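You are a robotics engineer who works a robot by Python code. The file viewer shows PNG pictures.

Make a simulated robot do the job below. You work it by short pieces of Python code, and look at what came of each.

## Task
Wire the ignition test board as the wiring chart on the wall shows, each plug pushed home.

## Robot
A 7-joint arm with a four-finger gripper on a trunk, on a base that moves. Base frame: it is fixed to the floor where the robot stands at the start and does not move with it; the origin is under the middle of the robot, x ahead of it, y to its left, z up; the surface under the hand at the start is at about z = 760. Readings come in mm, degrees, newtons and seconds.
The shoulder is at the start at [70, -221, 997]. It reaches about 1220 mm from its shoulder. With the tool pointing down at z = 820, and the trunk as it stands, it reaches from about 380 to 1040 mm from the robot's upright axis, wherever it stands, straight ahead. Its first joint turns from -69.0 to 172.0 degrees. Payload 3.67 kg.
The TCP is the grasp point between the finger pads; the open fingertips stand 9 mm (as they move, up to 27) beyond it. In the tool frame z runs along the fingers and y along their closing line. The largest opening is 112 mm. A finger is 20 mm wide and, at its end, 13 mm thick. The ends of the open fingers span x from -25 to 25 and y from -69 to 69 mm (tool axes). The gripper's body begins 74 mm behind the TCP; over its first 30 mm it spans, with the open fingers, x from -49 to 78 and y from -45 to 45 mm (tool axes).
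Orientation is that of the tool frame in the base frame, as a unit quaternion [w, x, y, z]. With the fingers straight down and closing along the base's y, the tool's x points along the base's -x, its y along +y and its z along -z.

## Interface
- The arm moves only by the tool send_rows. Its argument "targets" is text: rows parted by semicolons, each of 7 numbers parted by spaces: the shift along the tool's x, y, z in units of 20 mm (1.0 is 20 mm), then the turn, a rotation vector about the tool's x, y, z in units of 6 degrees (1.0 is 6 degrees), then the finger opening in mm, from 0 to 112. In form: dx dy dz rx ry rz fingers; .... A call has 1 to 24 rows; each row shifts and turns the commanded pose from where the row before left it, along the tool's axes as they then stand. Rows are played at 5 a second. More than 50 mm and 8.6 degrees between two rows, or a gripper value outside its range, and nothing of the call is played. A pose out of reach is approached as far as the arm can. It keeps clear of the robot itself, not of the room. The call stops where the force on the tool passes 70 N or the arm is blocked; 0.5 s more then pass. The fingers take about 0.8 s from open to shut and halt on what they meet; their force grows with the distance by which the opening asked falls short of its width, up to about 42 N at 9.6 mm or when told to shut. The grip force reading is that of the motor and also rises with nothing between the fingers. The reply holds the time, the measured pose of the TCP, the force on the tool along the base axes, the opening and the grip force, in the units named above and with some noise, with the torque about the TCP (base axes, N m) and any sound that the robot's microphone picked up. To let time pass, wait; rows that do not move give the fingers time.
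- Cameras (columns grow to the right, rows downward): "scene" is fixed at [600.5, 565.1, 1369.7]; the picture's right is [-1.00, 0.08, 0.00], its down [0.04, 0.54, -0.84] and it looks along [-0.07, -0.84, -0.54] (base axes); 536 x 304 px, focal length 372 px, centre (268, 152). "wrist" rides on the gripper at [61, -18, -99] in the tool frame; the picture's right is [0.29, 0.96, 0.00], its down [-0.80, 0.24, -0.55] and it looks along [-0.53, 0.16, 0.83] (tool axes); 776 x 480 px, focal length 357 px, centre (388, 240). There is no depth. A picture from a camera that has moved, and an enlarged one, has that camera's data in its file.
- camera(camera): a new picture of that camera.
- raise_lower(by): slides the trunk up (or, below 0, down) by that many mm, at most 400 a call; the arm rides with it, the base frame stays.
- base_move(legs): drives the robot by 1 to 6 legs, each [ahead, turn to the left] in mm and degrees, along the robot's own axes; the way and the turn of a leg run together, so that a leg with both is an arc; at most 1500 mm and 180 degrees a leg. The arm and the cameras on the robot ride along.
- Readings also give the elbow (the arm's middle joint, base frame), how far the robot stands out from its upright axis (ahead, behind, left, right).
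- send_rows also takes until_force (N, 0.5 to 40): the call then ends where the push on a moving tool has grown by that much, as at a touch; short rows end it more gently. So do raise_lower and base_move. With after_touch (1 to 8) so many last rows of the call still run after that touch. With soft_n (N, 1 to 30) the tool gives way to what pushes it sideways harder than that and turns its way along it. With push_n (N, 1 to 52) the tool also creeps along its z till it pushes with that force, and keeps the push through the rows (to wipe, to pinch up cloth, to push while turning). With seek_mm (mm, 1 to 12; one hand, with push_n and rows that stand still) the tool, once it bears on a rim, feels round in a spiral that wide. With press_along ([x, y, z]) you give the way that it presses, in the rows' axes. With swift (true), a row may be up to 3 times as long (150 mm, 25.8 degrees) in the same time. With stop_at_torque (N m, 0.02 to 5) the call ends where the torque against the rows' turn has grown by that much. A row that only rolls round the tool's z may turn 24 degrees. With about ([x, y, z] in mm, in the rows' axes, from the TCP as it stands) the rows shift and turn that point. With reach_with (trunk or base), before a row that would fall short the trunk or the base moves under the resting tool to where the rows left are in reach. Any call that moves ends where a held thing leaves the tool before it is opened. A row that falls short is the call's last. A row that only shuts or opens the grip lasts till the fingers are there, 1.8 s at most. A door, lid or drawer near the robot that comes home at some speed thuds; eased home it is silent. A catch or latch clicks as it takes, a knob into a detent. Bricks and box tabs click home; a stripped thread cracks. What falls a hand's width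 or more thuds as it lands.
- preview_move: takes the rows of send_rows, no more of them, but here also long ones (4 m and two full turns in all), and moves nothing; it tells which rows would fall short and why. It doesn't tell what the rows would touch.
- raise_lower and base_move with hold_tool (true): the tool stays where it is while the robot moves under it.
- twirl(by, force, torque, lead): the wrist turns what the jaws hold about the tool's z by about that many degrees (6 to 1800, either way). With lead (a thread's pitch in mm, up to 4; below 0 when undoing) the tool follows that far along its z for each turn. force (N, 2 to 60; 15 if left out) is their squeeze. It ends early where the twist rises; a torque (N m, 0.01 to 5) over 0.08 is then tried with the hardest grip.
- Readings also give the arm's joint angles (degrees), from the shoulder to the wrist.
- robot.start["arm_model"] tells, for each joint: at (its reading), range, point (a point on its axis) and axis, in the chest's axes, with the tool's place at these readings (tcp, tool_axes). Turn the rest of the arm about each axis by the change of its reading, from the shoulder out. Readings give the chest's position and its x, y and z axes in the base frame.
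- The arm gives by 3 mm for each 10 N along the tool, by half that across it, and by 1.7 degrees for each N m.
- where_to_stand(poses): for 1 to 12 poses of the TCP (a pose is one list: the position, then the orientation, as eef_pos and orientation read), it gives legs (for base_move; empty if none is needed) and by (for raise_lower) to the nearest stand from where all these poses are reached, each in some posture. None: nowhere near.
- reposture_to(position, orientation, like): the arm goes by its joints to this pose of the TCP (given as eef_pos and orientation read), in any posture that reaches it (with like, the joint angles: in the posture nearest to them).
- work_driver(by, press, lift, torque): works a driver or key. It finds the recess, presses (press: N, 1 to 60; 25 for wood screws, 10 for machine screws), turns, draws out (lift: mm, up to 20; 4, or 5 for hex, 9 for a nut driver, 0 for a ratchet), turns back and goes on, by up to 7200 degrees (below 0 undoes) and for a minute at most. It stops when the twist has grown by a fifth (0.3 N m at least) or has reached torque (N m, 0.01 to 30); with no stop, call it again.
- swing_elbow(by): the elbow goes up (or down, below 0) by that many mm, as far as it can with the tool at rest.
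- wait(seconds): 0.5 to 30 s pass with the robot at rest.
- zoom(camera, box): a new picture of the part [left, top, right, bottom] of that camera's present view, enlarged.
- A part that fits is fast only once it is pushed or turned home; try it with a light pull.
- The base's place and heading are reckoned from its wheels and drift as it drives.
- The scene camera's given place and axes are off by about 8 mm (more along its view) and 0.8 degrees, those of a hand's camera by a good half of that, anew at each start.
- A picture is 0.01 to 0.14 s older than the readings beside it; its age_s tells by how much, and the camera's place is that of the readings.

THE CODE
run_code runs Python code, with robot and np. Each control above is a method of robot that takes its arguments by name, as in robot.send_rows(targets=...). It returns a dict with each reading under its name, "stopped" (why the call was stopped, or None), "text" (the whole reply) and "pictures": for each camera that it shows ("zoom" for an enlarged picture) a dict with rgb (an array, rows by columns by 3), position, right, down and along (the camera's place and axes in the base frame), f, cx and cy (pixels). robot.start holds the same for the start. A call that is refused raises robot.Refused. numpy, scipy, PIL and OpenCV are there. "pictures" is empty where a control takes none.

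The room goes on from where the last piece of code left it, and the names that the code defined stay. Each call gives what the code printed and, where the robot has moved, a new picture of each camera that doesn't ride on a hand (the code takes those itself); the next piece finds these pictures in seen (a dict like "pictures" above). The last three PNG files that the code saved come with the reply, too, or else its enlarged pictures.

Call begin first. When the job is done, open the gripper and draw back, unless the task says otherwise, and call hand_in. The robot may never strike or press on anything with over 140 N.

Request:
begin()

```text
The code runs in /workdir/runs/start0.
time: 0.0
eef_pos: [469.2, -426.7, 1013.3]
orientation: [-0.015, 0.006, 1.0, 0.006]
ft_force: [-0.5, -0.1, 1.0]
torque: [-0.03, -0.02, 0.01]
grip_width: 112.1
finger_force: 0.2
joint angles: [171.0, -15.7, -34.0, 128.2, 19.6, -55.3, -43.8]
elbow: [180.0, -100.0, 1491.5]
trunk travel left (down, up): [-445.0, 395.0]
robot x, y, heading: [-0.7, 0.0, 0.1]
stands out: [544.0, 280.0, 301.0, 508.0]
chest position: [-0.6, -34.9, 1000.8]
chest axes: [[1.0, 0.002, 0.0002], [-0.002, 0.9994, 0.0349], [-0.0001, -0.0349, 0.9994]]
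at 0 s; pictures: scene
```

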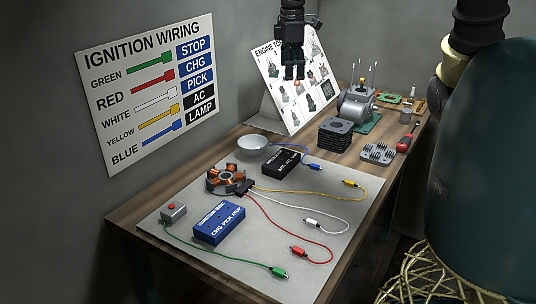

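```python
import numpy as np
from PIL import Image
print(robot.start.keys())
print(robot.start['arm_model'])
def save(p,name):
    Image.fromarray(np.asarray(p['rgb']).astype(np.uint8)).save(name)
r=robot.zoom(camera='scene',box=[70,10,230,180]); save(r['pictures']['zoom'],'a.png')
r=robot.zoom(camera='scene',box=[130,130,390,300]); save(r['pictures']['zoom'],'b.png')
r=robot.camera(camera='wrist'); save(r['pictures']['wrist'],'c.png')
print(r['text']); print({k:v for k,v in r['pictures']['wrist'].items() if k!='rgb'})
```

```text
dict_keys(['stopped', 'text', 'time', 'eef_pos', 'orientation', 'ft_force', 'torque', 'grip_width', 'finger_force', 'joint angles', 'elbow', 'trunk travel left (down, up)', 'robot x, y, heading', 'stands out', 'chest position', 'chest axes', 'pictures', 'arm_model'])
{'at': [170.99, -15.66, -33.99, 128.25, 19.62, -55.29, -43.81], 'range': [[-66.0, 170.0], [-23.0, 147.0], [-147.0, 147.0], [2.0, 144.0], [-164.0, 164.0], [-115.0, 115.0], [-172.0, 172.0]], 'point': [[70.2, -101.4, 0.1], [70.2, -186.7, 3.1], [93.8, -139.4, 149.8], [179.5, -48.8, 493.7], [290.2, -145.9, 436.7], [475.7, -344.8, 256.3], [474.1, -347.9, 201.4]], 'axis': [[0.0, -0.9994, 0.0349], [0.9876, -0.0055, -0.1567], [0.151, 0.303, 0.9409], [0.517, 0.7871, -0.3364], [0.5682, -0.6095, -0.5528], [-0.702, -0.7096, 0.0608], [-0.0294, -0.0565, -0.998]], 'slides': [False, False, False, False, False, False, False], 'tcp': [469.2, -357.3, 35.2], 'tool_axes': [[-0.9995, 0.0156, 0.0285], [0.014, 0.9983, -0.0569], [-0.0294, -0.0565, -0.998]]}
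taken
{'position': array([ 411.4, -446.1, 1114.3]), 'right': array([-0.276 ,  0.961 ,  0.0195]), 'down': array([0.8157, 0.2235, 0.5335]), 'along': array([ 0.5084,  0.1631, -0.8456]), 'f': 356.7, 'cx': 388.0, 'cy': 240.0, 'age_s': 0.029}
at 0 s; pictures: a.png, b.png, c.png
```

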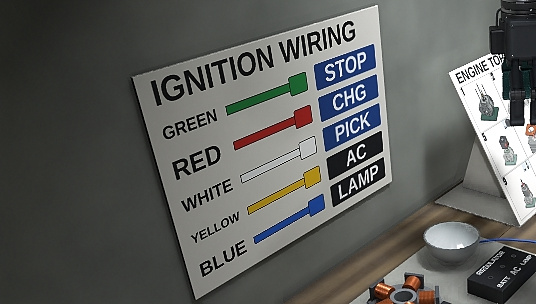

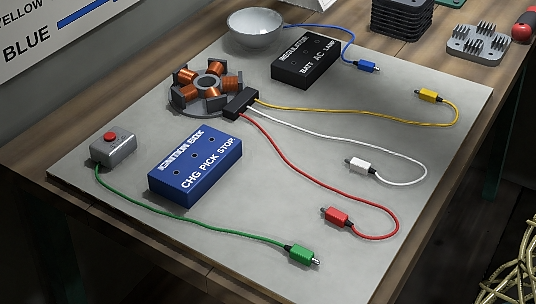

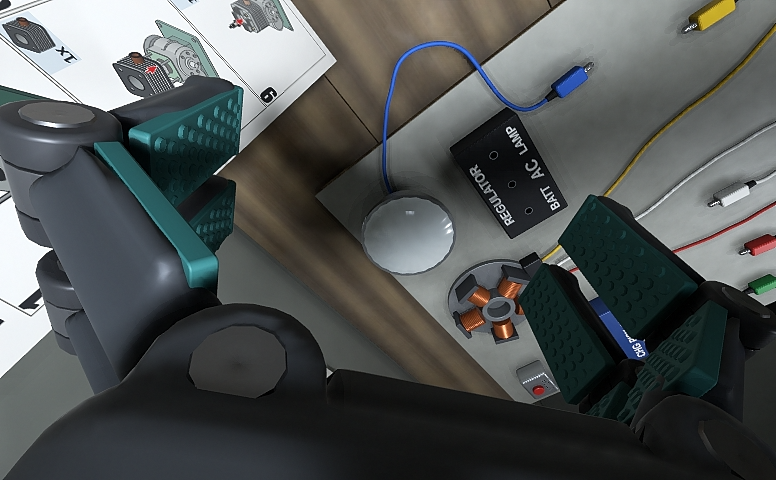

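```python
from scipy.spatial.transform import Rotation as Rot
import cv2
def Rq(q): return Rot.from_quat([q[1],q[2],q[3],q[0]]).as_matrix()
def qR(R):
    q=Rot.from_matrix(R).as_quat(); return [q[3],q[0],q[1],q[2]]
def ray(p,u,v):
    d=np.array(p['along'])+np.array(p['right'])*(u-p['cx'])/p['f']+np.array(p['down'])*(v-p['cy'])/p['f']
    return np.array(p['position']),d/np.linalg.norm(d)
def onz(p,u,v,z):
    o,d=ray(p,u,v); return o+d*(z-o[2])/d[2]
def proj(p,X):
    d=np.array(X)-np.array(p['position']); a=d@np.array(p['along'])
    return np.array([p['cx']+p['f']*(d@np.array(p['right']))/a,p['cy']+p['f']*(d@np.array(p['down']))/a])
def tri(rays):
    A=np.zeros((3,3));b=np.zeros(3)
    for o,d in rays:
        M=np.eye(3)-np.outer(d,d);A+=M;b+=M@o
    X=np.linalg.solve(A,b)
    return X,[float(np.linalg.norm(np.cross(X-o,d))) for o,d in rays]
np.set_printoptions(precision=1,suppress=True)
W0=r['pictures']['wrist']; S0=robot.start['pictures']['scene']
pts={'blue':((573,81),(314,166)),'yellow':((712,14),(349,183)),'white':((735,194),(311,222)),'red':((759,244),(298,250)),'AC':((512,184),(282,158)),'stopbtn':((538,390),(171,206)),'lamp':((408,233),(252,143))}
for k,(a,b) in pts.items():
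    X,e=tri([ray(W0,*a),ray(S0,*b)]);print(k,X,np.round(e,1))
for k,uv in {'green':(279,272),'bluebox':(219,216),'c1':(137,221),'c2':(385,179),'c3':(316,304)}.items(): print(k,onz(S0,*uv,770))
r=robot.zoom(camera='scene',box=[230,0,350,90]); save(r['pictures']['zoom'],'a.png')
r=robot.zoom(camera='scene',box=[180,185,270,255]); save(r['pictures']['zoom'],'b.png')
r=robot.zoom(camera='wrist',box=[440,40,640,250]); save(r['pictures']['zoom'],'c.png')
```

```text
blue [ 409.  -267.4  774.2] [3. 3.]
yellow [ 332.4 -183.8  773.8] [3.2 3.2]
white [458.2 -44.6 778.8] [3.8 3.8]
red [500.9  33.5 777.8] [5.3 5.3]
AC [ 501.5 -285.5  796.1] [7.9 7.9]
stopbtn [ 778.6 -108.4  798.9] [7.7 7.7]
lamp [ 579.3 -366.8  800.2] [6.7 6.7]
green [540.1  80.9 770. ]
bluebox [663.3 -90.1 770. ]
c1 [851.  -88.3 770. ]
c2 [ 227.2 -198.8  770. ]
c3 [480.5 157.2 770. ]
at 0 s; pictures: a.png, b.png, c.png
```

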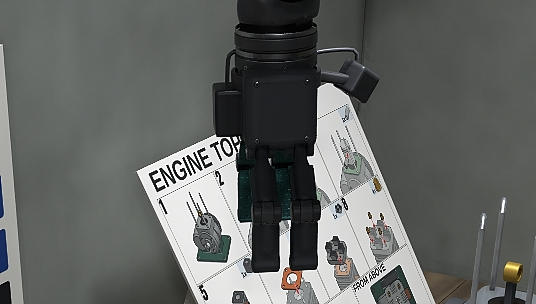

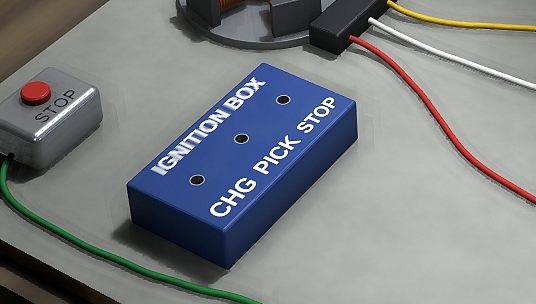

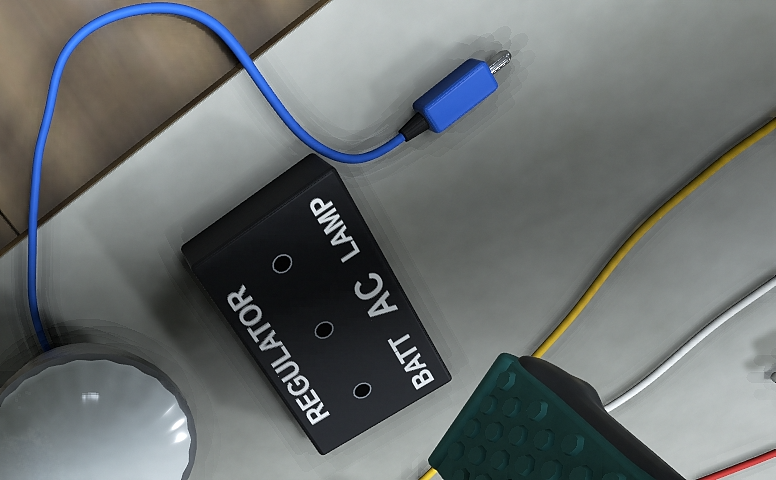

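```python
import time, pickle
ST={'r':robot.start,'g':112.0}
def upd(r):
    if 'eef_pos' in r: ST['r']=r
    return r
def cur():
    r=ST['r']; return np.array(r['eef_pos'],float),Rq(np.array(r['orientation'],float))
def mkrows(p0,R0,p1,R1,g,step=30,astep=6,n=None):
    rv=Rot.from_matrix(R0.T@R1).as_rotvec()
    if n is None: n=int(max(1,np.ceil(np.linalg.norm(p1-p0)/step),np.ceil(np.degrees(np.linalg.norm(rv))/astep)))
    rows=[];Rp=R0
    for i in range(1,n+1):
        Ri=R0@Rot.from_rotvec(rv*i/n).as_matrix()
        d=Rp.T@((p1-p0)/n)/20; t=np.degrees(rv/n)/6
        rows.append(list(d)+list(t)+[g]); Rp=Ri
    return rows
def txt(rows): return '; '.join(' '.join('%.4f'%x for x in r) for r in rows)
def brief(r):
    print('t',r['time'],'pos',r['eef_pos'],'F',r['ft_force'],'T',r['torque'],'g',r['grip_width'],r['finger_force'],'J',r['joint angles'],'stop',r['stopped'])
def send(rows,**kw):
    for i in range(0,len(rows),24):
        r=upd(robot.send_rows(targets=txt(rows[i:i+24]),**kw))
        if r['stopped']: print('STOPPED',r['stopped']); break
    return r
def move(p1,R1=None,g=None,step=30,astep=6,q=False,**kw):
    p0,R0=cur()
    if R1 is None: R1=R0
    if g is None: g=ST['g']
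    ST['g']=g
    r=send(mkrows(p0,R0,np.array(p1,float),R1,g,step,astep),**kw)
    if not q: brief(r)
    return r
def prev(p1,R1):
    p0,R0=cur()
    r=robot.preview_move(targets=txt(mkrows(p0,R0,np.array(p1,float),R1,ST['g'],n=12)))
    print(r['text'])
def Rdown(yaw,tilt=0):
    # yaw: heading of the tool's -x (away from the camera); tilt>0: fingers lean toward the camera side
    R=Rot.from_euler('z',yaw,degrees=True).as_matrix()@np.diag([-1.,1,-1])
    return R@Rot.from_euler('y',tilt,degrees=True).as_matrix()
PICS={}
def shot(name,save_=True):
    r=robot.camera(camera='wrist'); p=dict(r['pictures']['wrist']); p['tp'],p['tR']=cur()
    PICS[name]=p
    if save_: save(p,name+'.png')
    return p
def zshot(name,box,save_=True):
    r=robot.zoom(camera='wrist',box=[int(b) for b in box]); p=dict(r['pictures']['zoom']); p['tp'],p['tR']=cur(); p['box']=box
    PICS[name]=p
    if save_: save(p,name+'.png')
    return p
prev([450,-250,1000],Rdown(0))
prev([520,-100,1000],Rdown(0))
r=move([450,-250,1000],Rdown(0)); print(r['text'])
shot('s1');
```

```text
would fall short: row 1, 2, 3, 4, 5, 6, 7, 8, 9, 10, 11, 12 (row 1: the arm would meet the robot's body; short by 10.0 mm and 0.0 degrees; another posture of the arm reaches the last pose; with reach_with the robot looks for a place from which the rows are in reach)
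would fall short: row 1, 2, 3, 4, 5, 6, 7, 8, 9, 10, 11, 12 (row 1: the arm would meet the robot's body; short by 22.0 mm and 0.0 degrees; another posture of the arm reaches the last pose; with reach_with the robot looks for a place from which the rows are in reach)
t 0.8 pos [464.5, -424.9, 1009.5] F [0.2, 0.9, 0.8] T [0.0, 0.02, 0.01] g 112.1 0.0 J [171.1, -15.9, -33.9, 129.0, 19.7, -54.9, -43.7] stop None
time: 0.8
eef_pos: [464.5, -424.9, 1009.5]
orientation: [-0.016, 0.008, 1.0, 0.007]
ft_force: [0.2, 0.9, 0.8]
torque: [0.0, 0.02, 0.01]
grip_width: 112.1
finger_force: 0.0
joint angles: [171.1, -15.9, -33.9, 129.0, 19.7, -54.9, -43.7]
elbow: [178.4, -95.4, 1491.1]
out of reach, approached as far as the arm can: row 1 (row 1: the arm would meet the robot's body; short by 25.0 mm and 0.0 degrees)
joints allow a turn about the tool's z of: [0.0, -120.0]
trunk travel left (down, up): [-445.0, 395.0]
robot x, y, heading: [-1.1, 0.0, 0.1]
stands out: [540.0, 280.0, 301.0, 505.0]
chest position: [-0.9, -34.9, 1000.8]
chest axes: [[1.0, 0.0026, 0.0002], [-0.0026, 0.9994, 0.0349], [-0.0001, -0.0349, 0.9994]]
at 1 s; pictures: scene, s1.png
```

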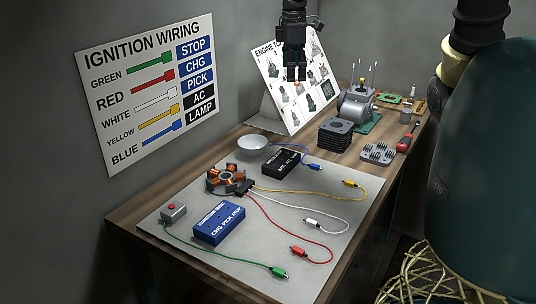

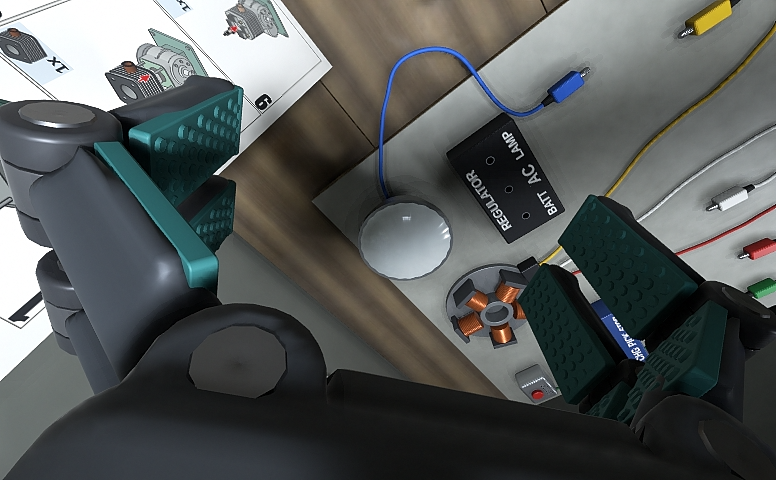

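```python
AM=robot.start['arm_model']
Q0=np.array(AM['at']);PT=np.array(AM['point']);AX=np.array(AM['axis']);AX/=np.linalg.norm(AX,axis=1)[:,None]
RG=np.array(AM['range'])
def orth(M):
    u,s,vt=np.linalg.svd(M);return u@vt
TR0=orth(np.array(AM['tool_axes']).T);TP0=np.array(AM['tcp'])
def chest():
    r=ST['r'];return np.array(r['chest position']),orth(np.array(r['chest axes']).T)
def fk(q,ch=None,full=False):
    cp,cR=ch or chest()
    R=cR.copy();t=cp.copy();pts=[];axs=[]
    for i in range(7):
        pts.append(R@PT[i]+t);axs.append(R@AX[i])
        Ri=Rot.from_rotvec(AX[i]*np.radians(q[i]-Q0[i])).as_matrix()
        t=t+R@(PT[i]-Ri@PT[i]);R=R@Ri
    if full: return R@TP0+t,R@TR0,np.array(pts),np.array(axs)
    return R@TP0+t,R@TR0
def ik(p,R,q,ch=None,it=60):
    q=np.array(q,float)
    for _ in range(it):
        a,B,pts,axs=fk(q,ch,True)
        e=np.r_[(p-a)/300,Rot.from_matrix(R@B.T).as_rotvec()]
        if np.linalg.norm(e)<1e-4: return q,True
        J=np.r_[np.cross(axs,a-pts).T/300,axs.T]
        dq=J.T@np.linalg.solve(J@J.T+0.003*np.eye(6),e)
        dq*=min(1,0.4/np.abs(dq).max())
        q=np.clip(q+np.degrees(dq),RG[:,0],RG[:,1])
    return q,np.linalg.norm(e)<3e-3
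print(fk(ST['r']['joint angles'],full=True)[2],fk(ST['r']['joint angles'])[0])
rng=np.random.default_rng(0)
def sols(p,R,ch=None,n=40):
    out=[]
    for _ in range(n):
        q,ok=ik(np.array(p,float),R,rng.uniform(RG[:,0],RG[:,1]),ch)
        if ok:
            m=np.min(np.minimum(q-RG[:,0],RG[:,1]-q)); out.append((m,q,fk(q,ch,True)[2][3]))
    out.sort(key=lambda x:-x[0]);return out
cp,cR=chest()
for dz in (0,200,380):
    print('dz',dz)
    for s in sols([520,-100,900],Rdown(0),(cp+[0,0,dz],cR))[:10]: print(round(s[0]),s[1],s[2])
print(robot.where_to_stand(poses=[[520,-100,900]+qR(Rdown(0)),[340,-180,780]+qR(Rdown(0))])['text'])
```

```text
[[  69.6 -136.1  997.4]
 [  69.8 -221.4  997.4]
 [  92.9 -178.6 1145.5]
 [ 177.7  -98.3 1492.2]
 [ 287.9 -193.1 1430.6]
 [ 471.9 -384.9 1241.2]
 [ 470.1 -386.1 1186.3]] [ 464.7 -389.9 1019.9]
dz 0
13 [ 99.   46.5  97.1 131.  -76.3 -96.1  85.8] [ 449.6 -572.5 1062.1]
13 [129.2  42.7  63.6 131.  -67.  -74.   78.5] [ 394.3 -549.4 1239.8]
13 [151.4  27.5  37.3 131.  -50.8 -52.2  63.9] [ 321.6 -441.  1397.4]
13 [150.2  28.8  38.9 131.  -52.3 -53.6  65.4] [ 327.  -451.3 1388.1]
13 [ 95.   46.  101.6 131.  102.7  99.1 -93.5] [ 455.5 -569.6 1038. ]
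13 [101.8  46.7  94.  131.  104.4  94.1 -94.7] [ 445.5 -573.6 1078. ]
13 [ 95.2  46.1 101.3 131.  102.7  98.9 -93.5] [ 455.1 -569.9 1039.5]
8 [  84.6   43.7  113.1  131.   -80.  -107.1   88.1] [ 469.3 -555.4  974. ]
4 [ 80.4  42.2 117.9 131.   98.9 110.8 -91.2] [ 474.5 -545.9  946. ]
0 [ 169.8  -23.     4.3  131.  -146.    41.5  162.2] [ 189.4  -15.4 1461. ]
dz 200
12 [134.4  16.5  27.4 132.3 -75.6 -31.5  82.8] [ 452.6 -352.1 1526. ]
12 [142.9  -6.8  13.1 132.3 -14.1 -10.5  28.5] [ 408.6 -150.5 1587.1]
12 [143.1  -7.6  12.7 132.3  -9.3 -10.3  24. ] [ 406.8 -144.  1587.4]
12 [142.8  -6.1  13.5 132.3 -18.2 -10.7  32.5] [ 410.1 -156.5 1586.8]
12 [ 71.5  46.5  99.9 132.3  78.1  95.7 -95.7] [ 437.1 -572.5 1081.2]
12 [106.2  42.2  61.5 132.3  87.2  69.2 -92.2] [ 465.9 -546.2 1294. ]
12 [143.9 -11.4  10.7 132.3  15.1 -10.5   0.7] [ 397.9 -111.1 1587. ]
10 [144.2 -12.7  10.1 132.3  22.5 -10.9  -6.4] [ 394.9 -100.2 1586.4]
6 [144.8 -16.8   8.  132.3  41.6 -13.3 -24.3] [ 384.9  -65.8 1582.3]
5 [  53.9   41.9  119.4  132.3 -107.8 -109.5   80.6] [ 411.  -544.2  971.5]
dz 380
20 [ 117.6    0.9   16.   124.4 -111.3  -15.7  119. ] [ 546.9 -218.6 1587.3]
20 [  69.4   44.8   79.8  124.4 -116.6  -78.6   83.8] [ 437.4 -561.2 1232.1]
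20 [  97.4   33.5   46.5  124.4 -109.2  -54.5   94.9] [ 518.1 -485.2 1410.2]
20 [ 101.4   30.    41.4  124.4 -108.2  -49.5   97. ] [ 529.1 -459.2 1441.9]
20 [  50.5   44.6  101.4  124.5   57.6   91.2 -103.2] [ 379.9 -560.4 1131.2]
20 [116.8   3.6  17.7 124.5  70.6  18.4 -64.4] [ 549.3 -241.3 1580.8]
20 [ 65.3  45.2  84.4 124.5  62.3  81.4 -97.6] [ 425.7 -563.6 1210.3]
20 [ 66.7  45.1  82.8 124.5  62.7  80.5 -97.1] [ 429.7 -562.9 1217.7]
20 [115.5   7.5  20.4 124.5  72.4  22.6 -68.4] [ 551.6 -275.2 1568.8]
20 [106.6  24.   34.4 124.5  73.   41.8 -79.5] [ 542.1 -412.9 1486.6]
legs: [[-150.0, 0.0]]
by: 0.0
at 1 s; pictures: scene
```

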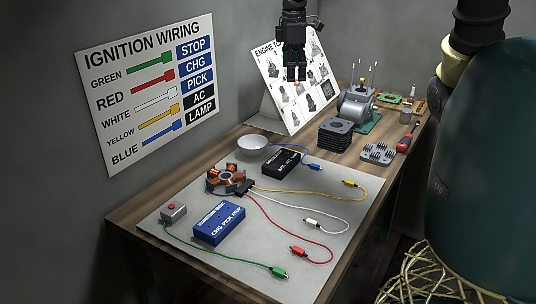

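```python
RX2=Rot.from_euler('x',2,degrees=True).as_matrix()
def chest():
    r=ST['r'];return RX2@np.array(r['chest position']),RX2@orth(np.array(r['chest axes']).T)
r=upd(robot.raise_lower(by=250)); print(r['text'])
print(fk(r['joint angles'])[0])
for s in sols([540,-150,1100],Rdown(0))[:12]: print(round(s[0]),s[1],s[2])
for k,(a,b) in {'blue':((548,98),(590,66)),'yellow':((735,0),(684,31)),'white':((755,183),(709,204)),'red':((775,237),(740,252))}.items():
    A=onz(W0,*a,775);B=onz(W0,*b,775);print(k,A,B,np.degrees(np.arctan2(*(B-A)[1::-1])))
A=onz(S0,270,268,775);B=onz(S0,288,276,775);print('green',A,B,np.degrees(np.arctan2(*(B-A)[1::-1])))
```

```text
time: 4.4
eef_pos: [464.3, -425.0, 1258.5]
orientation: [-0.017, 0.008, 1.0, 0.006]
ft_force: [-0.4, -0.7, -0.5]
torque: [-0.02, 0.0, 0.0]
grip_width: 112.1
finger_force: 0.1
joint angles: [171.4, -16.7, -33.1, 129.3, 20.3, -55.2, -43.3]
elbow: [174.7, -91.3, 1737.0]
trunk travel left (down, up): [-695.0, 145.0]
robot x, y, heading: [-0.8, 0.0, 0.1]
stands out: [541.0, 280.0, 301.0, 505.0]
chest position: [-0.8, -43.3, 1248.3]
chest axes: [[1.0, 0.0023, 0.0003], [-0.0023, 0.9994, 0.0349], [-0.0002, -0.0349, 0.9994]]
[ 465.2 -433.2 1253.5]
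14 [106.7  45.6  82.4 129.6 -78.5 -88.   82.9] [ 445.4 -621.9 1331. ]
14 [124.6  41.4  62.3 129.6 -72.3 -73.9  79.2] [ 419.  -599.5 1444.1]
14 [140.9  31.3  43.1 129.6 -62.3 -57.5  71.7] [ 379.4 -532.7 1565.4]
14 [ 150.3   20.1   31.   129.6  130.3   45.  -119.1] [ 342.7 -447.5 1644.5]
14 [ 136.1   35.2   48.9  129.6  113.9   62.9 -105.3] [ 393.5 -559.8 1527.2]
7 [ -52.1  140.  -121.5  129.6  -70.8  -70.9   78.2] [ 412.5 -590.8 1466.9]
5 [ 77.5  42.3 114.9 129.6  93.1 110.5 -94.2] [ 470.9 -595.1 1151.8]
3 [ -44.7  144.2 -130.1  129.6  -66.6  -63.8   75.1] [ 395.6 -563.7 1520.8]
0 [163.6 -23.    4.4 129.6  32.9 -36.2 -16.3] [ 238.8  -82.8 1691. ]
0 [  72.5   40.4  120.6  129.6  -88.5 -115.    86. ] [ 473.4 -581.  1117.8]
0 [  72.5   40.4  120.6  129.6  -88.5 -115.    86. ] [ 473.4 -581.  1117.8]
0 [ 72.5  40.4 120.6 129.6  91.5 115.  -94. ] [ 473.4 -581.  1117.9]
blue [ 430.8 -282.7  775. ] [ 397.2 -260.7  775. ] 146.68482162133805
yellow [ 323.  -174.9  775. ] [ 352.4 -199.6  775. ] -40.026842519785404
white [446.4 -30.3 775. ] [479.8 -59.3 775. ] -41.031406923992506
red [494.1  46.7 775. ] [522.   23.5 775. ] -39.688639101483616
green [557.4  73.8 775. ] [524.2  95.8 775. ] 146.52238235083925
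at 4 s; pictures: scene
```

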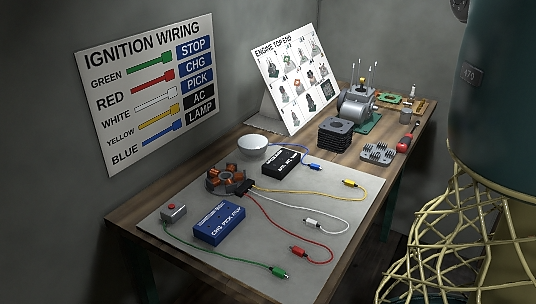

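```python
def chest():
    r=ST['r'];c=np.array(r['chest position']);return RX2@c+[0,(c[2]-1000)*0.0349+2,4],RX2@orth(np.array(r['chest axes']).T)
r=upd(robot.reposture_to(position=[540,-150,1100],orientation=qR(Rdown(0)),like=[130,38,55,130,-68,-68,76])); print(r['text'])
print(fk(r['joint angles'])[0])
shot('s2');
```

```text
time: 9.3
eef_pos: [539.7, -149.5, 1100.3]
orientation: [-0.001, -0.001, 1.0, 0.0]
ft_force: [-0.8, 0.2, -0.7]
torque: [0.02, 0.02, -0.02]
grip_width: 112.1
finger_force: 0.1
joint angles: [134.0, 37.3, 50.4, 129.9, -68.2, -64.7, 75.2]
elbow: [394.6, -509.5, 1531.1]
trunk travel left (down, up): [-695.0, 145.0]
robot x, y, heading: [-0.8, 0.0, 0.1]
stands out: [596.0, 280.0, 301.0, 662.0]
chest position: [-0.5, -42.9, 1249.8]
chest axes: [[1.0, 0.0022, -0.0001], [-0.0022, 0.9994, 0.0353], [0.0002, -0.0353, 0.9994]]
[ 540.6 -146.5 1099.1]
at 9 s; pictures: scene, s2.png
```

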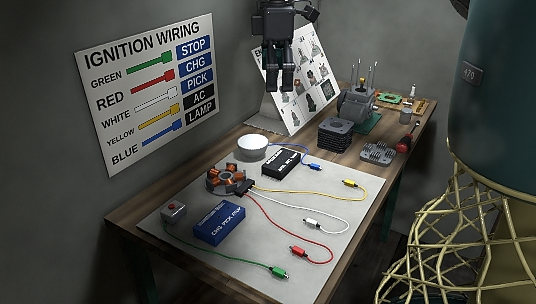

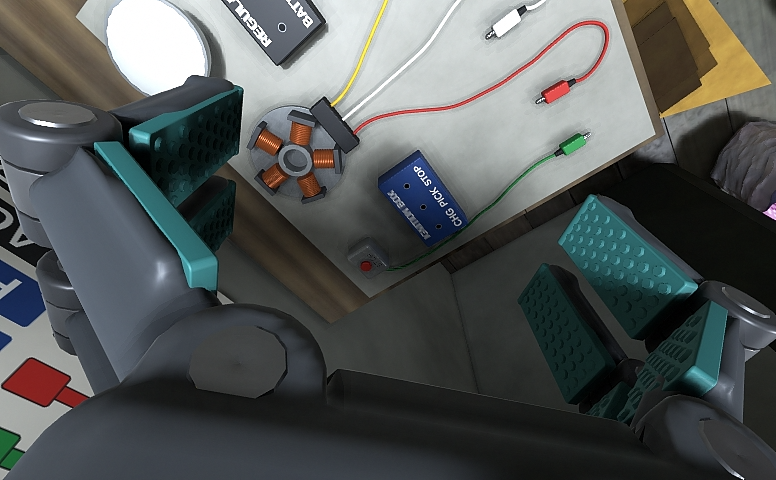

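```python
r=move([600,-120,930],Rdown(0),g=30)
r=upd(robot.wait(seconds=0.5)); brief(r)
shot('s3');
r=robot.zoom(camera='scene',box=[200,70,330,200]); save(r['pictures']['zoom'],'a.png')
```

```text
t 11.9 pos [601.7, -121.6, 930.1] F [0.1, 0.1, -0.7] T [0.02, 0.02, 0.02] g 30.3 0.1 J [117.7, 29.1, 44.8, 120.8, -82.6, -54.1, 79.9] stop None
t 12.4 pos [601.5, -121.6, 930.2] F [0.7, -0.9, 0.4] T [-0.01, -0.03, 0.02] g 30.3 0.1 J [117.7, 29.1, 44.8, 120.8, -82.6, -54.1, 79.9] stop None
at 12 s; pictures: scene, s3.png, a.png
```

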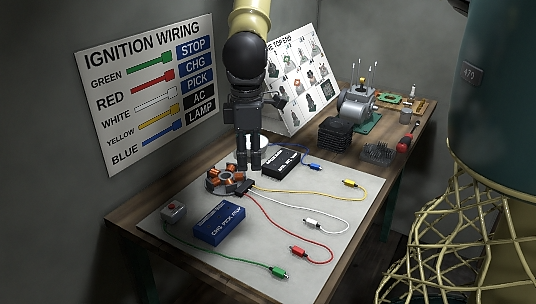

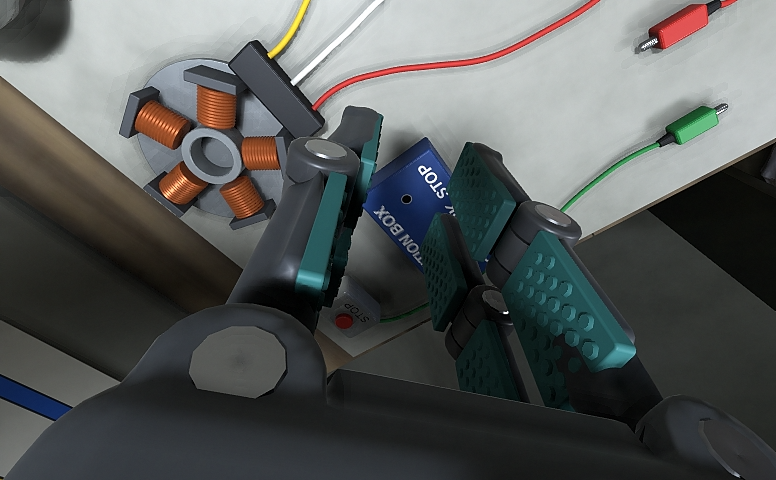

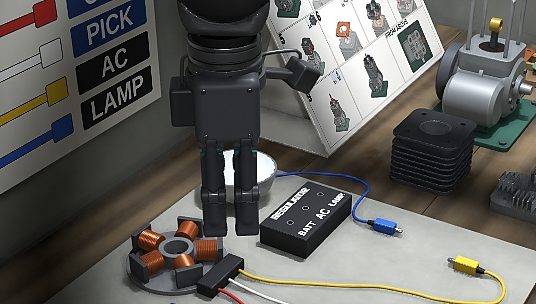

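```python
p=PICS['s2']
CP0=p['tR'].T@(p['position']-p['tp']); CR0=orth(p['tR'].T@np.array([p['right'],p['down'],p['along']]).T)
print(CP0, np.round(CR0,4).tolist())
SOCK={'STOP':onz(p,407,186,796),'PICK':onz(p,423,207,796),'CHG':onz(p,439,228,796),
 'LAMP':onz(W0,493,156,796),'AC':onz(W0,512,184,796),'BATT':onz(W0,529,211,796)}
print(SOCK)
def lookpos(X,R,dist,uv=(400,150)):
    d=np.array([(uv[0]-388)/356.7,(uv[1]-240)/356.7,1]);d/=np.linalg.norm(d)
    return np.array(X)-R@(CP0+CR0@d*dist)
def zat(name,X,half=65,save_=True):
    tp,tR=cur(); c=CR0.T@(tR.T@(np.array(X)-tp)-CP0); u=388+356.7*c[0]/c[2];v=240+356.7*c[1]/c[2]
    hw=half*776/480
    u=np.clip(u,hw,776-hw);v=np.clip(v,half,480-half)
    return zshot(name,[u-hw,v-half,u+hw,v+half],save_)
R=Rdown(0); P=lookpos(SOCK['PICK'],R,230);print(P)
move(P,R,g=112); upd(robot.wait(seconds=0.5))
zat('c1',SOCK['PICK']); print({k:v for k,v in PICS['c1'].items() if k!='rgb'})
R=Rdown(-50); P=lookpos(SOCK['PICK'],R,230);print(P)
move(P,R); upd(robot.wait(seconds=0.5))
zat('c2',SOCK['PICK']); shot('s4');
```

```text
[  59.9  -19.2 -100. ] [[0.2884, -0.7957, -0.5327], [0.9575, 0.2395, 0.1606], [-0.0003, -0.5564, 0.8309]]
{'STOP': array([654.3, -91. , 796. ]), 'PICK': array([676.2, -62. , 796. ]), 'CHG': array([699.9, -30.7, 796. ]), 'LAMP': array([ 488.9, -316.4,  796. ]), 'AC': array([ 509.5, -286.7,  796. ]), 'BATT': array([ 531.7, -256.5,  796. ])}
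[664.3 -72.3 912.5]
t 13.6 pos [663.5, -73.2, 913.1] F [-0.8, -0.3, 0.3] T [0.03, 0.0, 0.01] g 111.7 0.0 J [112.8, 22.9, 47.6, 109.9, -79.0, -55.0, 75.3] stop None
{'position': array([ 604.3,  -90.1, 1012.9]), 'right': array([-0.3,  1. , -0. ]), 'down': array([0.8, 0.2, 0.6]), 'along': array([ 0.5,  0.2, -0.8]), 'f': 1317.1, 'cx': 343.7, 'cy': 572.3, 'age_s': 0.021, 'tp': array([663.6, -72.7, 913. ]), 'tR': array([[-1., -0.,  0.],
       [-0.,  1.,  0.],
       [-0., -0., -1.]]), 'box': [np.float64(295.08325031898164), np.float64(85.69868028234959), np.float64(505.24991698564827), np.float64(215.69868028234959)]}
[660.7 -59.5 912.5]
t 16.5 pos [661.1, -57.6, 911.1] F [-0.5, -0.2, 0.5] T [-0.02, -0.05, -0.03] g 111.7 0.0 J [115.2, 19.2, 44.4, 109.9, -76.2, -51.2, 126.4] stop None
at 17 s; pictures: scene, c1.png, c2.png, s4.png
```

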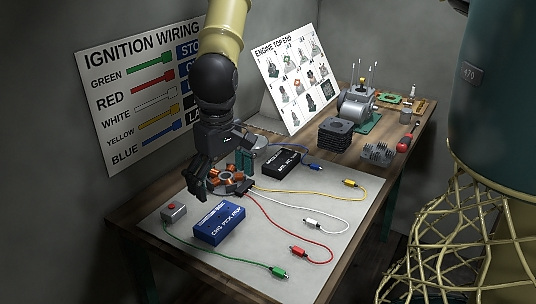

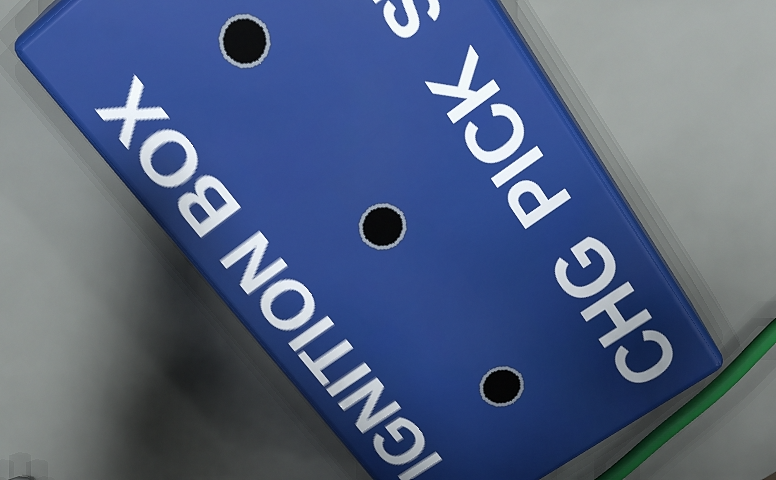

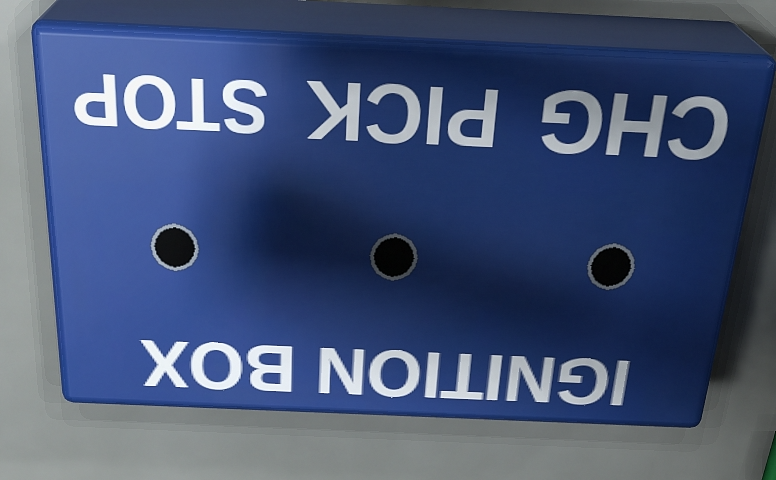

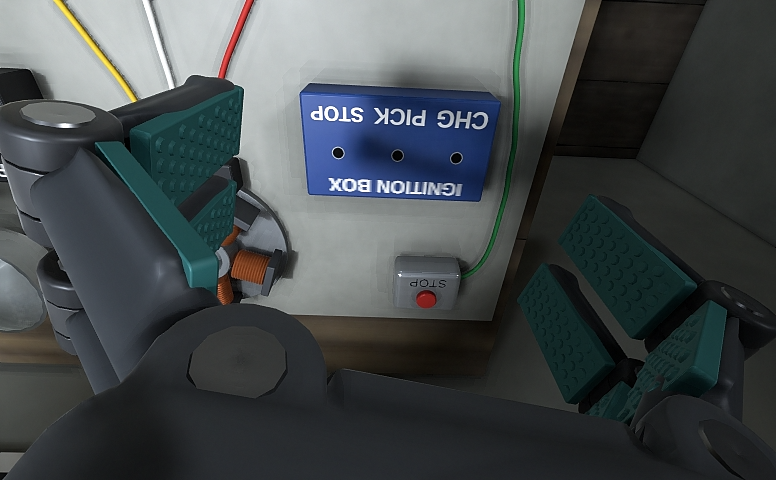

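```python
def settle(s=0.6): return upd(robot.wait(seconds=s))
def goto(P,R,g=None,step=35,astep=7):
    r=move(P,R,g,step,astep,q=True)
    if 'out of reach' in r['text']: print('REACH',[l for l in r['text'].split('\n') if 'reach' in l])
    r=settle(); return r
views=[('c3','PICK',Rdown(-100),235,(400,150)),('c4','PICK',Rdown(-35,20),260,(400,200)),('c5','PICK',Rdown(45,0),235,(420,130)),('c6','PICK',Rdown(90,-20),235,(420,130)),
('c7','PICK',Rdown(-35,-30),235,(420,130)),('c8','AC',Rdown(-35,-20),260,(420,130)),('c9','AC',Rdown(-80,0),250,(420,130)),('c10','AC',Rdown(10,0),250,(420,130))]
for nm,s,R,d,uv in views:
    P=lookpos(SOCK[s],R,d,uv); print(nm,P,'wrist',P-221*R[:,2])
```

```text
c3 [667.7 -46.8 917.2] wrist [ 667.7  -46.8 1138.2]
c4 [659.2 -79.  936.6] wrist [ 721.1 -122.3 1144.3]
c5 [691.  -74.7 920.3] wrist [ 691.   -74.7 1141.3]
c6 [ 695.7 -103.1  913.3] wrist [ 695.7 -178.7 1121. ]
c7 [615.2 -43.  904.4] wrist [ 524.6   20.4 1095.8]
c8 [ 450.8 -274.3  933.6] wrist [ 388.9 -231.  1141.3]
c9 [ 487.5 -288.2  934.6] wrist [ 487.5 -288.2 1155.6]
c10 [ 511.1 -308.7  934.6] wrist [ 511.1 -308.7 1155.6]
at 17 s; pictures: none, as the robot has not moved
```

```python
def sheet(names,fn,cols=3,sc=0.5):
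    ims=[cv2.resize(np.asarray(PICS[n]['rgb']).astype(np.uint8),None,fx=sc,fy=sc,interpolation=cv2.INTER_AREA) for n in names]
    while len(ims)%cols: ims.append(np.zeros_like(ims[0]))
    Image.fromarray(np.vstack([np.hstack(ims[i:i+cols]) for i in range(0,len(ims),cols)])).save(fn)
for nm,s,R,d,uv in views:
    P=lookpos(SOCK[s],R,d,uv); r=goto(P,R); brief(r)
    zat(nm,SOCK[s],half=75,save_=False); PICS[nm]['box_of']=s
PICS['c1']['box_of']=PICS['c2']['box_of']='PICK'
sheet([v[0] for v in views],'a.png')
for n in PICS:
    p=PICS[n];print(n,p['tR'].T@(p['position']-p['tp']))
```

```text
t 19.7 pos [668.0, -48.2, 916.8] F [0.2, -0.2, -0.9] T [0.0, -0.01, -0.01] g 111.7 0.1 J [118.4, 15.2, 40.9, 108.5, -70.4, -47.6, 173.0] stop None
t 22.8 pos [658.7, -77.9, 937.5] F [-0.3, 0.1, 1.0] T [-0.02, -0.04, -0.02] g 111.7 0.0 J [106.9, 30.9, 56.2, 104.2, -59.6, -61.9, 92.6] stop None
t 26.3 pos [691.3, -74.3, 919.7] F [0.7, 0.3, -0.5] T [-0.01, 0.01, 0.0] g 111.7 0.1 J [105.8, 27.6, 57.6, 106.5, -83.3, -64.7, 28.2] stop None
t 29.4 pos [695.1, -103.0, 914.4] F [-0.2, -1.0, 0.9] T [-0.01, -0.02, 0.05] g 111.7 0.2 J [99.6, 40.8, 63.5, 108.8, -80.3, -52.3, -28.0] stop None
t 34.8 pos [615.5, -42.5, 905.1] F [-0.2, -0.2, -0.5] T [-0.01, -0.03, -0.02] g 111.7 0.0 J [87.7, 24.5, 72.5, 121.2, -123.1, -98.4, 133.8] stop None
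REACH ['out of reach, approached as far as the arm can: row 7 (row 7: joint 4 at its end (1 is at the shoulder); short by 18.0 mm and 1.0 degrees)']
t 37.9 pos [496.1, -209.0, 925.9] F [0.0, -0.5, -1.1] T [-0.03, 0.0, 0.01] g 111.7 0.1 J [95.0, 48.3, 69.3, 143.8, -118.5, -95.0, 131.9] stop None
t 40.5 pos [491.1, -291.1, 934.5] F [-0.2, 0.5, -0.1] T [-0.03, 0.01, 0.01] g 111.7 0.0 J [96.8, 67.4, 73.1, 138.4, -96.9, -82.6, 151.4] stop None
t 44.9 pos [507.8, -306.4, 933.9] F [0.2, -0.5, -0.2] T [0.04, 0.0, 0.03] g 111.7 0.0 J [102.5, 67.4, 66.9, 135.8, -95.7, -80.4, 58.7] stop None
s1 [ 60.7 -17.9 -98.9]
s2 [  59.9  -19.2 -100. ]
s3 [ 58.6 -15.6 -99.9]
c1 [  59.2  -17.  -100. ]
c2 [ 61.5 -16.5 -99.8]
s4 [ 61.5 -16.5 -99.8]
c3 [  63.   -16.  -100.5]
c4 [  61.4  -15.5 -100.8]
c5 [  59.8  -18.2 -100. ]
c6 [ 59.9 -18.  -99.1]
c7 [ 62.  -17.5 -99.1]
c8 [  60.9  -16.3 -100.4]
c9 [ 61.7 -18.6 -99.9]
c10 [ 58.2 -17.8 -99.5]
at 45 s; pictures: scene, a.png
```

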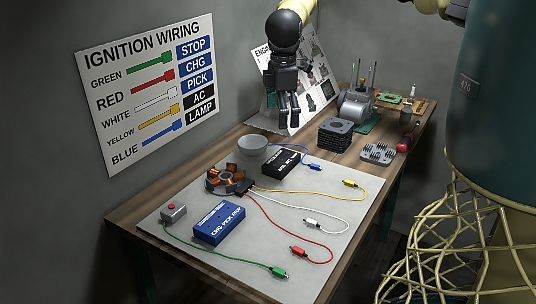

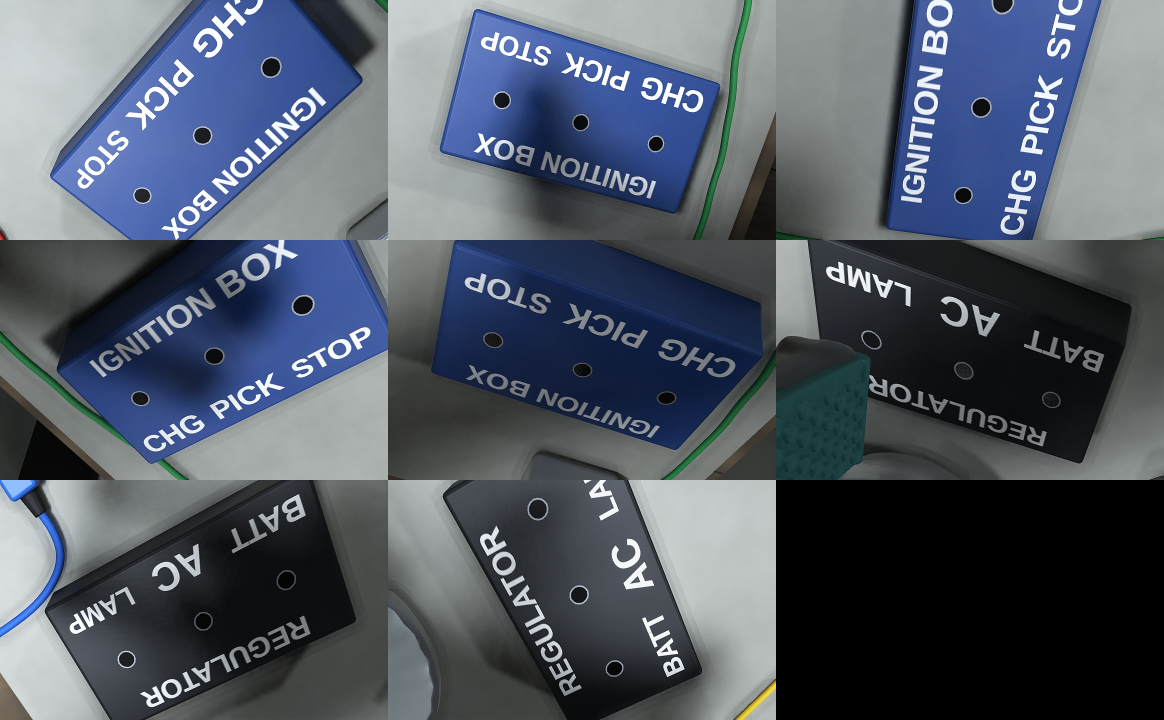

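```python
np.set_printoptions(precision=3,suppress=True)
for i in range(5):
    r=settle(0.5); rr=robot.camera(camera='wrist'); p=rr['pictures']['wrist']
    print(r['eef_pos'],r['orientation'],p['position'],p['along'],p['right'])
print(rr.keys())
for i in range(3):
    rr=robot.camera(camera='wrist'); p=rr['pictures']['wrist']
    print(p['position'],p['along'],p['right'])
print(fk(r['joint angles']),cur())
```

```text
[507.7, -306.7, 933.8] [0.0, -0.083, 0.997, 0.001] [ 453.3 -334.2 1033.3] [ 0.497  0.247 -0.832] [-0.441  0.897  0.002]
[507.7, -306.8, 933.8] [0.0, -0.083, 0.997, 0.001] [ 453.3 -334.2 1033.3] [ 0.497  0.247 -0.832] [-0.441  0.897  0.002]
[507.7, -306.7, 933.8] [0.0, -0.083, 0.997, 0.001] [ 453.3 -334.2 1033.3] [ 0.497  0.247 -0.832] [-0.441  0.897  0.002]
[507.8, -306.7, 933.8] [0.0, -0.083, 0.997, 0.001] [ 453.3 -334.2 1033.3] [ 0.497  0.247 -0.832] [-0.441  0.897  0.002]
[507.7, -306.8, 933.8] [0.0, -0.083, 0.997, 0.001] [ 453.3 -334.2 1033.3] [ 0.497  0.247 -0.832] [-0.441  0.897  0.002]
dict_keys(['stopped', 'text', 'taken', 'pictures'])
[ 453.3 -334.2 1033.3] [ 0.497  0.247 -0.832] [-0.441  0.897  0.002]
[ 453.3 -334.2 1033.3] [ 0.497  0.247 -0.832] [-0.441  0.897  0.002]
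[ 453.3 -334.2 1033.3] [ 0.497  0.247 -0.832] [-0.441  0.897  0.002]
(array([ 509.444, -304.444,  932.774]), array([[-0.987, -0.163, -0.001],
       [-0.163,  0.987,  0.001],
       [ 0.   ,  0.001, -1.   ]])) (array([ 507.7, -306.8,  933.8]), array([[-0.986, -0.165, -0.   ],
       [-0.165,  0.986,  0.002],
       [-0.   ,  0.002, -1.   ]]))
at 47 s; pictures: scene
```

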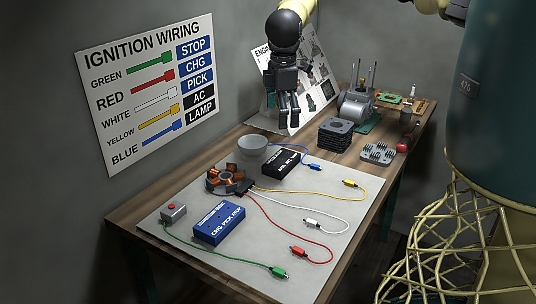

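```python
from scipy.optimize import least_squares
from scipy.ndimage import map_coordinates, gaussian_filter
def projv(p,X):
    d=np.array(X)-np.array(p['position']); a=d@np.array(p['along'])
    return np.stack([p['cx']+p['f']*(d@np.array(p['right']))/a,p['cy']+p['f']*(d@np.array(p['down']))/a],-1)
def rect(p,C,half=10,res=0.1,color=False):
    s=np.arange(-half,half+res/2,res); X,Y=np.meshgrid(s,s)
    uv=projv(p,np.stack([C[0]+X,C[1]+Y,C[2]+0*X],-1))
    im=np.asarray(p['rgb']).astype(np.float32)
    out=cv2.remap(im,(uv[...,0]-0.5).astype(np.float32),(uv[...,1]-0.5).astype(np.float32),cv2.INTER_LINEAR,borderMode=cv2.BORDER_REPLICATE)
    return out,s
def ring(p,C,half=13,rr=3.7):
    im,s=rect(p,C,half); g=im[...,0]
    k=np.arange(-50,51)*0.1; X,Y=np.meshgrid(k,k); r_=np.hypot(X,Y)
    T=np.exp(-((r_-rr)/0.35)**2)-0.15*(r_<rr-0.5)
    m=cv2.matchTemplate(g,T.astype(np.float32),cv2.TM_CCOEFF_NORMED)
    iy,ix=np.unravel_index(m.argmax(),m.shape)
    X=np.array([C[0]+s[ix+50],C[1]+s[iy+50],C[2]])
    return projv(p,X),float(m.max()),X
GR={'PICK':['STOP','PICK','CHG'],'AC':['LAMP','AC','BATT']}
OBS=[]
for n in ['c%d'%i for i in range(1,11)]:
    p=PICS[n]
    for s in GR[p['box_of']]:
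        uv,sc,X=ring(p,SOCK[s]); ok=sc>0.55 and 25<uv[0]<750 and 25<uv[1]<455
        print(n,s,uv,round(sc,2),X,ok)
        if ok: OBS.append((n,s,uv))
def camM(p): return orth(np.array([p['right'],p['down'],p['along']]).T)
for n in PICS:
    p=PICS[n];print(n,np.degrees(Rot.from_matrix(CR0.T@p['tR'].T@camM(p)).as_rotvec()))
def ba(src,OBS,fitf=False):
    names=sorted(set(o[1] for o in OBS))
    def res(x):
        dR=Rot.from_rotvec(x[3:6]/100).as_matrix();out=[]
        for n,s,uv in OBS:
            p=PICS[n]
            if src=='cam': M=camM(p);c=np.array(p['position'])
            else: M=p['tR']@CR0;c=p['tp']+p['tR']@np.array([61,-18,-99.])
            c=c+M@x[:3];M=M@dR
            X=x[7+3*names.index(s):10+3*names.index(s)]
            d=M.T@(X-c);f=p['f']*(1+x[6]/100)
            out+=list((np.array([p['cx'],p['cy']])+f*d[:2]/d[2]-uv)*d[2]/f)
        return np.r_[out,x[:3]*0.03,x[3:6]*0.1,x[6]*(0.1 if fitf else 100)]
    x0=np.r_[np.zeros(7),np.concatenate([SOCK[s] for s in names])]
    s=least_squares(res,x0);r_=res(s.x)[:-7]
    print(src,'rms',np.sqrt(np.mean(r_**2)),'dt',s.x[:3],'dr',np.degrees(s.x[3:6]/100),'df',s.x[6])
    P={n:s.x[7+3*i:10+3*i] for i,n in enumerate(names)};print(P)
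    return s.x,P,r_.reshape(-1,2)
xa,Pa,ra=ba('cam',OBS);xb,Pb,rb=ba('tool',OBS)
```

```text
c1 STOP [244.942  41.346] 0.93 [652.161 -91.811 796.   ] True
c1 PICK [382.798 226.91 ] 0.94 [674.014 -62.083 796.   ] True
c1 CHG [501.839 386.882] 0.95 [695.854 -32.323 796.   ] True
c2 STOP [174.809 247.56 ] 0.93 [657.161 -90.011 796.   ] True
c2 PICK [393.983 257.284] 0.94 [679.014 -60.183 796.   ] True
c2 CHG [610.872 267.08 ] 0.95 [700.854 -30.423 796.   ] True
c3 STOP [284.628 391.16 ] 0.92 [662.061 -94.211 796.   ] True
c3 PICK [404.983 271.58 ] 0.91 [683.814 -64.583 796.   ] True
c3 CHG [542.553 134.843] 0.92 [705.654 -34.823 796.   ] True
c4 STOP [228.028 200.507] 0.92 [655.261 -89.211 796.   ] True
c4 PICK [385.518 245.481] 0.92 [677.214 -59.383 796.   ] True
c4 CHG [535.906 287.942] 0.95 [699.054 -29.523 796.   ] True
c5 STOP [454.051   4.109] 0.56 [647.261 -93.511 796.   ] False
c5 PICK [410.697 215.552] 0.92 [669.114 -63.683 796.   ] True
c5 CHG [357.64  418.498] 0.2 [696.854 -29.923 796.   ] False
c6 STOP [606.359 130.878] 0.93 [647.461 -97.211 796.   ] True
c6 PICK [428.635 232.692] 0.92 [669.214 -67.483 796.   ] True
c6 CHG [200.613 334.79 ] 0.23 [706.054 -27.323 796.   ] False
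c7 STOP [210.665 200.731] 0.93 [656.561 -90.211 796.   ] True
c7 PICK [389.136 260.021] 0.94 [678.214 -60.683 796.   ] True
c7 CHG [556.943 316.503] 0.96 [700.054 -31.223 796.   ] True
c8 LAMP [191.082 200.264] 0.95 [ 491.495 -318.321  796.   ] True
c8 AC [375.584 261.51 ] 0.79 [ 513.119 -288.675  796.   ] True
c8 BATT [550.787 319.893] 0.86 [ 534.868 -258.949  796.   ] True
c9 LAMP [253.202 359.091] 0.96 [ 495.695 -319.021  796.   ] True
c9 AC [406.873 282.468] 0.95 [ 517.419 -289.275  796.   ] True
c9 BATT [572.361 200.442] 0.96 [ 539.168 -259.649  796.   ] True
c10 LAMP [299.594  58.636] 0.95 [ 487.095 -317.721  796.   ] True
c10 AC [382.163 229.859] 0.94 [ 508.819 -288.075  796.   ] True
c10 BATT [452.998 377.317] 0.95 [ 530.668 -258.349  796.   ] True
s1 [ 0.245 -0.147 -0.211]
s2 [ 0. -0. -0.]
s3 [ 0.101 -0.089  0.058]
c1 [ 0.175 -0.056 -0.011]
c2 [ 0.085 -0.113 -0.041]
s4 [ 0.085 -0.113 -0.041]
c3 [0.134 0.005 0.159]
c4 [ 0.27  -0.073 -0.073]
c5 [ 0.105  0.158 -0.   ]
c6 [ 0.177  0.002 -0.042]
c7 [ 0.08  -0.075 -0.12 ]
c8 [0.089 0.004 0.   ]
c9 [0.197 0.157 0.156]
c10 [ 0.13  -0.034  0.068]
cam rms 0.5225948299780916 dt [-6.544 -0.888  0.775] dr [-0.809  0.155 -0.318] df -2.10908700436414e-06
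{'AC': array([ 512.392, -293.493,  801.166]), 'BATT': array([ 533.572, -264.261,  801.151]), 'CHG': array([698.754, -37.251, 798.97 ]), 'LAMP': array([ 491.283, -322.646,  801.361]), 'PICK': array([676.349, -66.362, 800.987]), 'STOP': array([655.345, -95.781, 800.636])}
tool rms 0.42695913090812404 dt [-1.069  6.014  3.616] dr [ 0.82  -0.759 -2.11 ] df -1.0430283190456186e-06
{'AC': array([ 510.74 , -294.6  ,  804.809]), 'BATT': array([ 531.022, -265.6  ,  803.866]), 'CHG': array([695.875, -38.486, 802.059]), 'LAMP': array([ 490.455, -323.587,  805.923]), 'PICK': array([675.711, -67.375, 803.03 ]), 'STOP': array([655.542, -96.677, 803.295])}
at 47 s; pictures: none, as the robot has not moved
```

```python
OBS=[]
for n in ['c%d'%i for i in range(1,11)]:
    p=PICS[n]
    for s in GR[p['box_of']]:
        uv,sc,X=ring(p,SOCK[s],half=18); ok=sc>0.7 and 25<uv[0]<750 and 25<uv[1]<455
        if ok: OBS.append((n,s,uv))
print(len(OBS))
xa,Pa,ra=ba('cam',OBS);xb,Pb,rb=ba('tool',OBS)
for o,a,b in zip(OBS,ra,rb): print(o[0],o[1],a,b)
ba('cam',OBS,True);ba('tool',OBS,True);
```

```text
29
cam rms 0.5745624638894385 dt [-6.602  0.058  1.675] dr [-0.495  0.157 -0.291] df -5.98062711586214e-06
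{'AC': array([ 512.373, -293.503,  800.8  ]), 'BATT': array([ 533.559, -264.327,  800.715]), 'CHG': array([697.401, -37.167, 800.96 ]), 'LAMP': array([ 491.272, -322.603,  801.02 ]), 'PICK': array([676.294, -66.355, 800.809]), 'STOP': array([655.291, -95.658, 800.535])}
tool rms 0.4387999396670543 dt [-2.289  6.285  3.419] dr [ 0.887 -0.463 -1.95 ] df -4.8715964830194565e-06
{'AC': array([ 510.76 , -294.475,  804.57 ]), 'BATT': array([ 531.058, -265.412,  803.738]), 'CHG': array([695.876, -38.2  , 802.601]), 'LAMP': array([ 490.474, -323.528,  805.538]), 'PICK': array([675.687, -67.323, 802.91 ]), 'STOP': array([655.493, -96.646, 803.132])}
c1 STOP [1.458 0.132] [0.68 0.45]
c1 PICK [1.687 0.076] [0.858 0.503]
c1 CHG [1.739 0.044] [0.932 0.616]
c2 STOP [-0.177  0.489] [-0.564  0.013]
c2 PICK [-0.235  0.427] [-0.614  0.067]
c2 CHG [-0.193  0.441] [-0.587  0.17 ]
c3 STOP [-1.117  0.137] [ 0.408 -0.   ]
c3 PICK [-1.166  0.113] [ 0.54 -0.3 ]
c3 CHG [-1.133  0.174] [ 0.563 -0.363]
c4 STOP [-0.192  0.121] [ 0.259 -0.347]
c4 PICK [-0.138 -0.14 ] [ 0.455 -0.268]
c4 CHG [-0.138 -0.164] [ 0.53  -0.012]
c5 PICK [-0.615 -0.182] [-0.042 -0.355]
c5 CHG [-0.591 -0.193] [ 0.128 -0.331]
c6 STOP [-0.513 -0.899] [-0.199 -0.23 ]
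c6 PICK [-0.553 -0.723] [ 0.04  -0.213]
c6 CHG [-0.642 -0.715] [ 0.553 -0.486]
c7 STOP [-0.014  0.363] [-0.731 -0.096]
c7 PICK [0.025 0.483] [-0.81   0.015]
c7 CHG [0.093 0.486] [-0.684  0.066]
c8 LAMP [0.065 0.001] [ 0.118 -0.249]
c8 AC [ 0.065 -0.041] [-0.123 -0.433]
c8 BATT [-0.039 -0.049] [-0.347 -0.56 ]
c9 LAMP [0.442 0.317] [-0.608  0.137]
c9 AC [0.431 0.389] [-0.366  0.083]
c9 BATT [0.579 0.362] [-0.102 -0.027]
c10 LAMP [ 0.279 -0.465] [-0.084  0.621]
c10 AC [ 0.3   -0.448] [-0.091  0.757]
c10 BATT [ 0.289 -0.536] [-0.115  0.777]
cam rms 0.5720250299028485 dt [-6.203 -0.645  5.52 ] dr [-0.678  0.068 -0.313] df -1.804390703845583
{'AC': array([ 512.358, -293.484,  800.775]), 'BATT': array([ 533.511, -264.314,  800.724]), 'CHG': array([697.393, -37.146, 800.915]), 'LAMP': array([ 491.275, -322.54 ,  801.066]), 'PICK': array([676.292, -66.328, 800.774]), 'STOP': array([655.291, -95.587, 800.599])}
tool rms 0.43646087639789877 dt [-1.99   5.603  6.664] dr [ 0.729 -0.539 -1.974] df -1.5515409135862932
{'AC': array([ 510.745, -294.463,  804.558]), 'BATT': array([ 531.019, -265.406,  803.746]), 'CHG': array([695.87 , -38.184, 802.562]), 'LAMP': array([ 490.472, -323.477,  805.593]), 'PICK': array([675.686, -67.302, 802.879]), 'STOP': array([655.495, -96.588, 803.19 ])}
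at 47 s; pictures: none, as the robot has not moved
```

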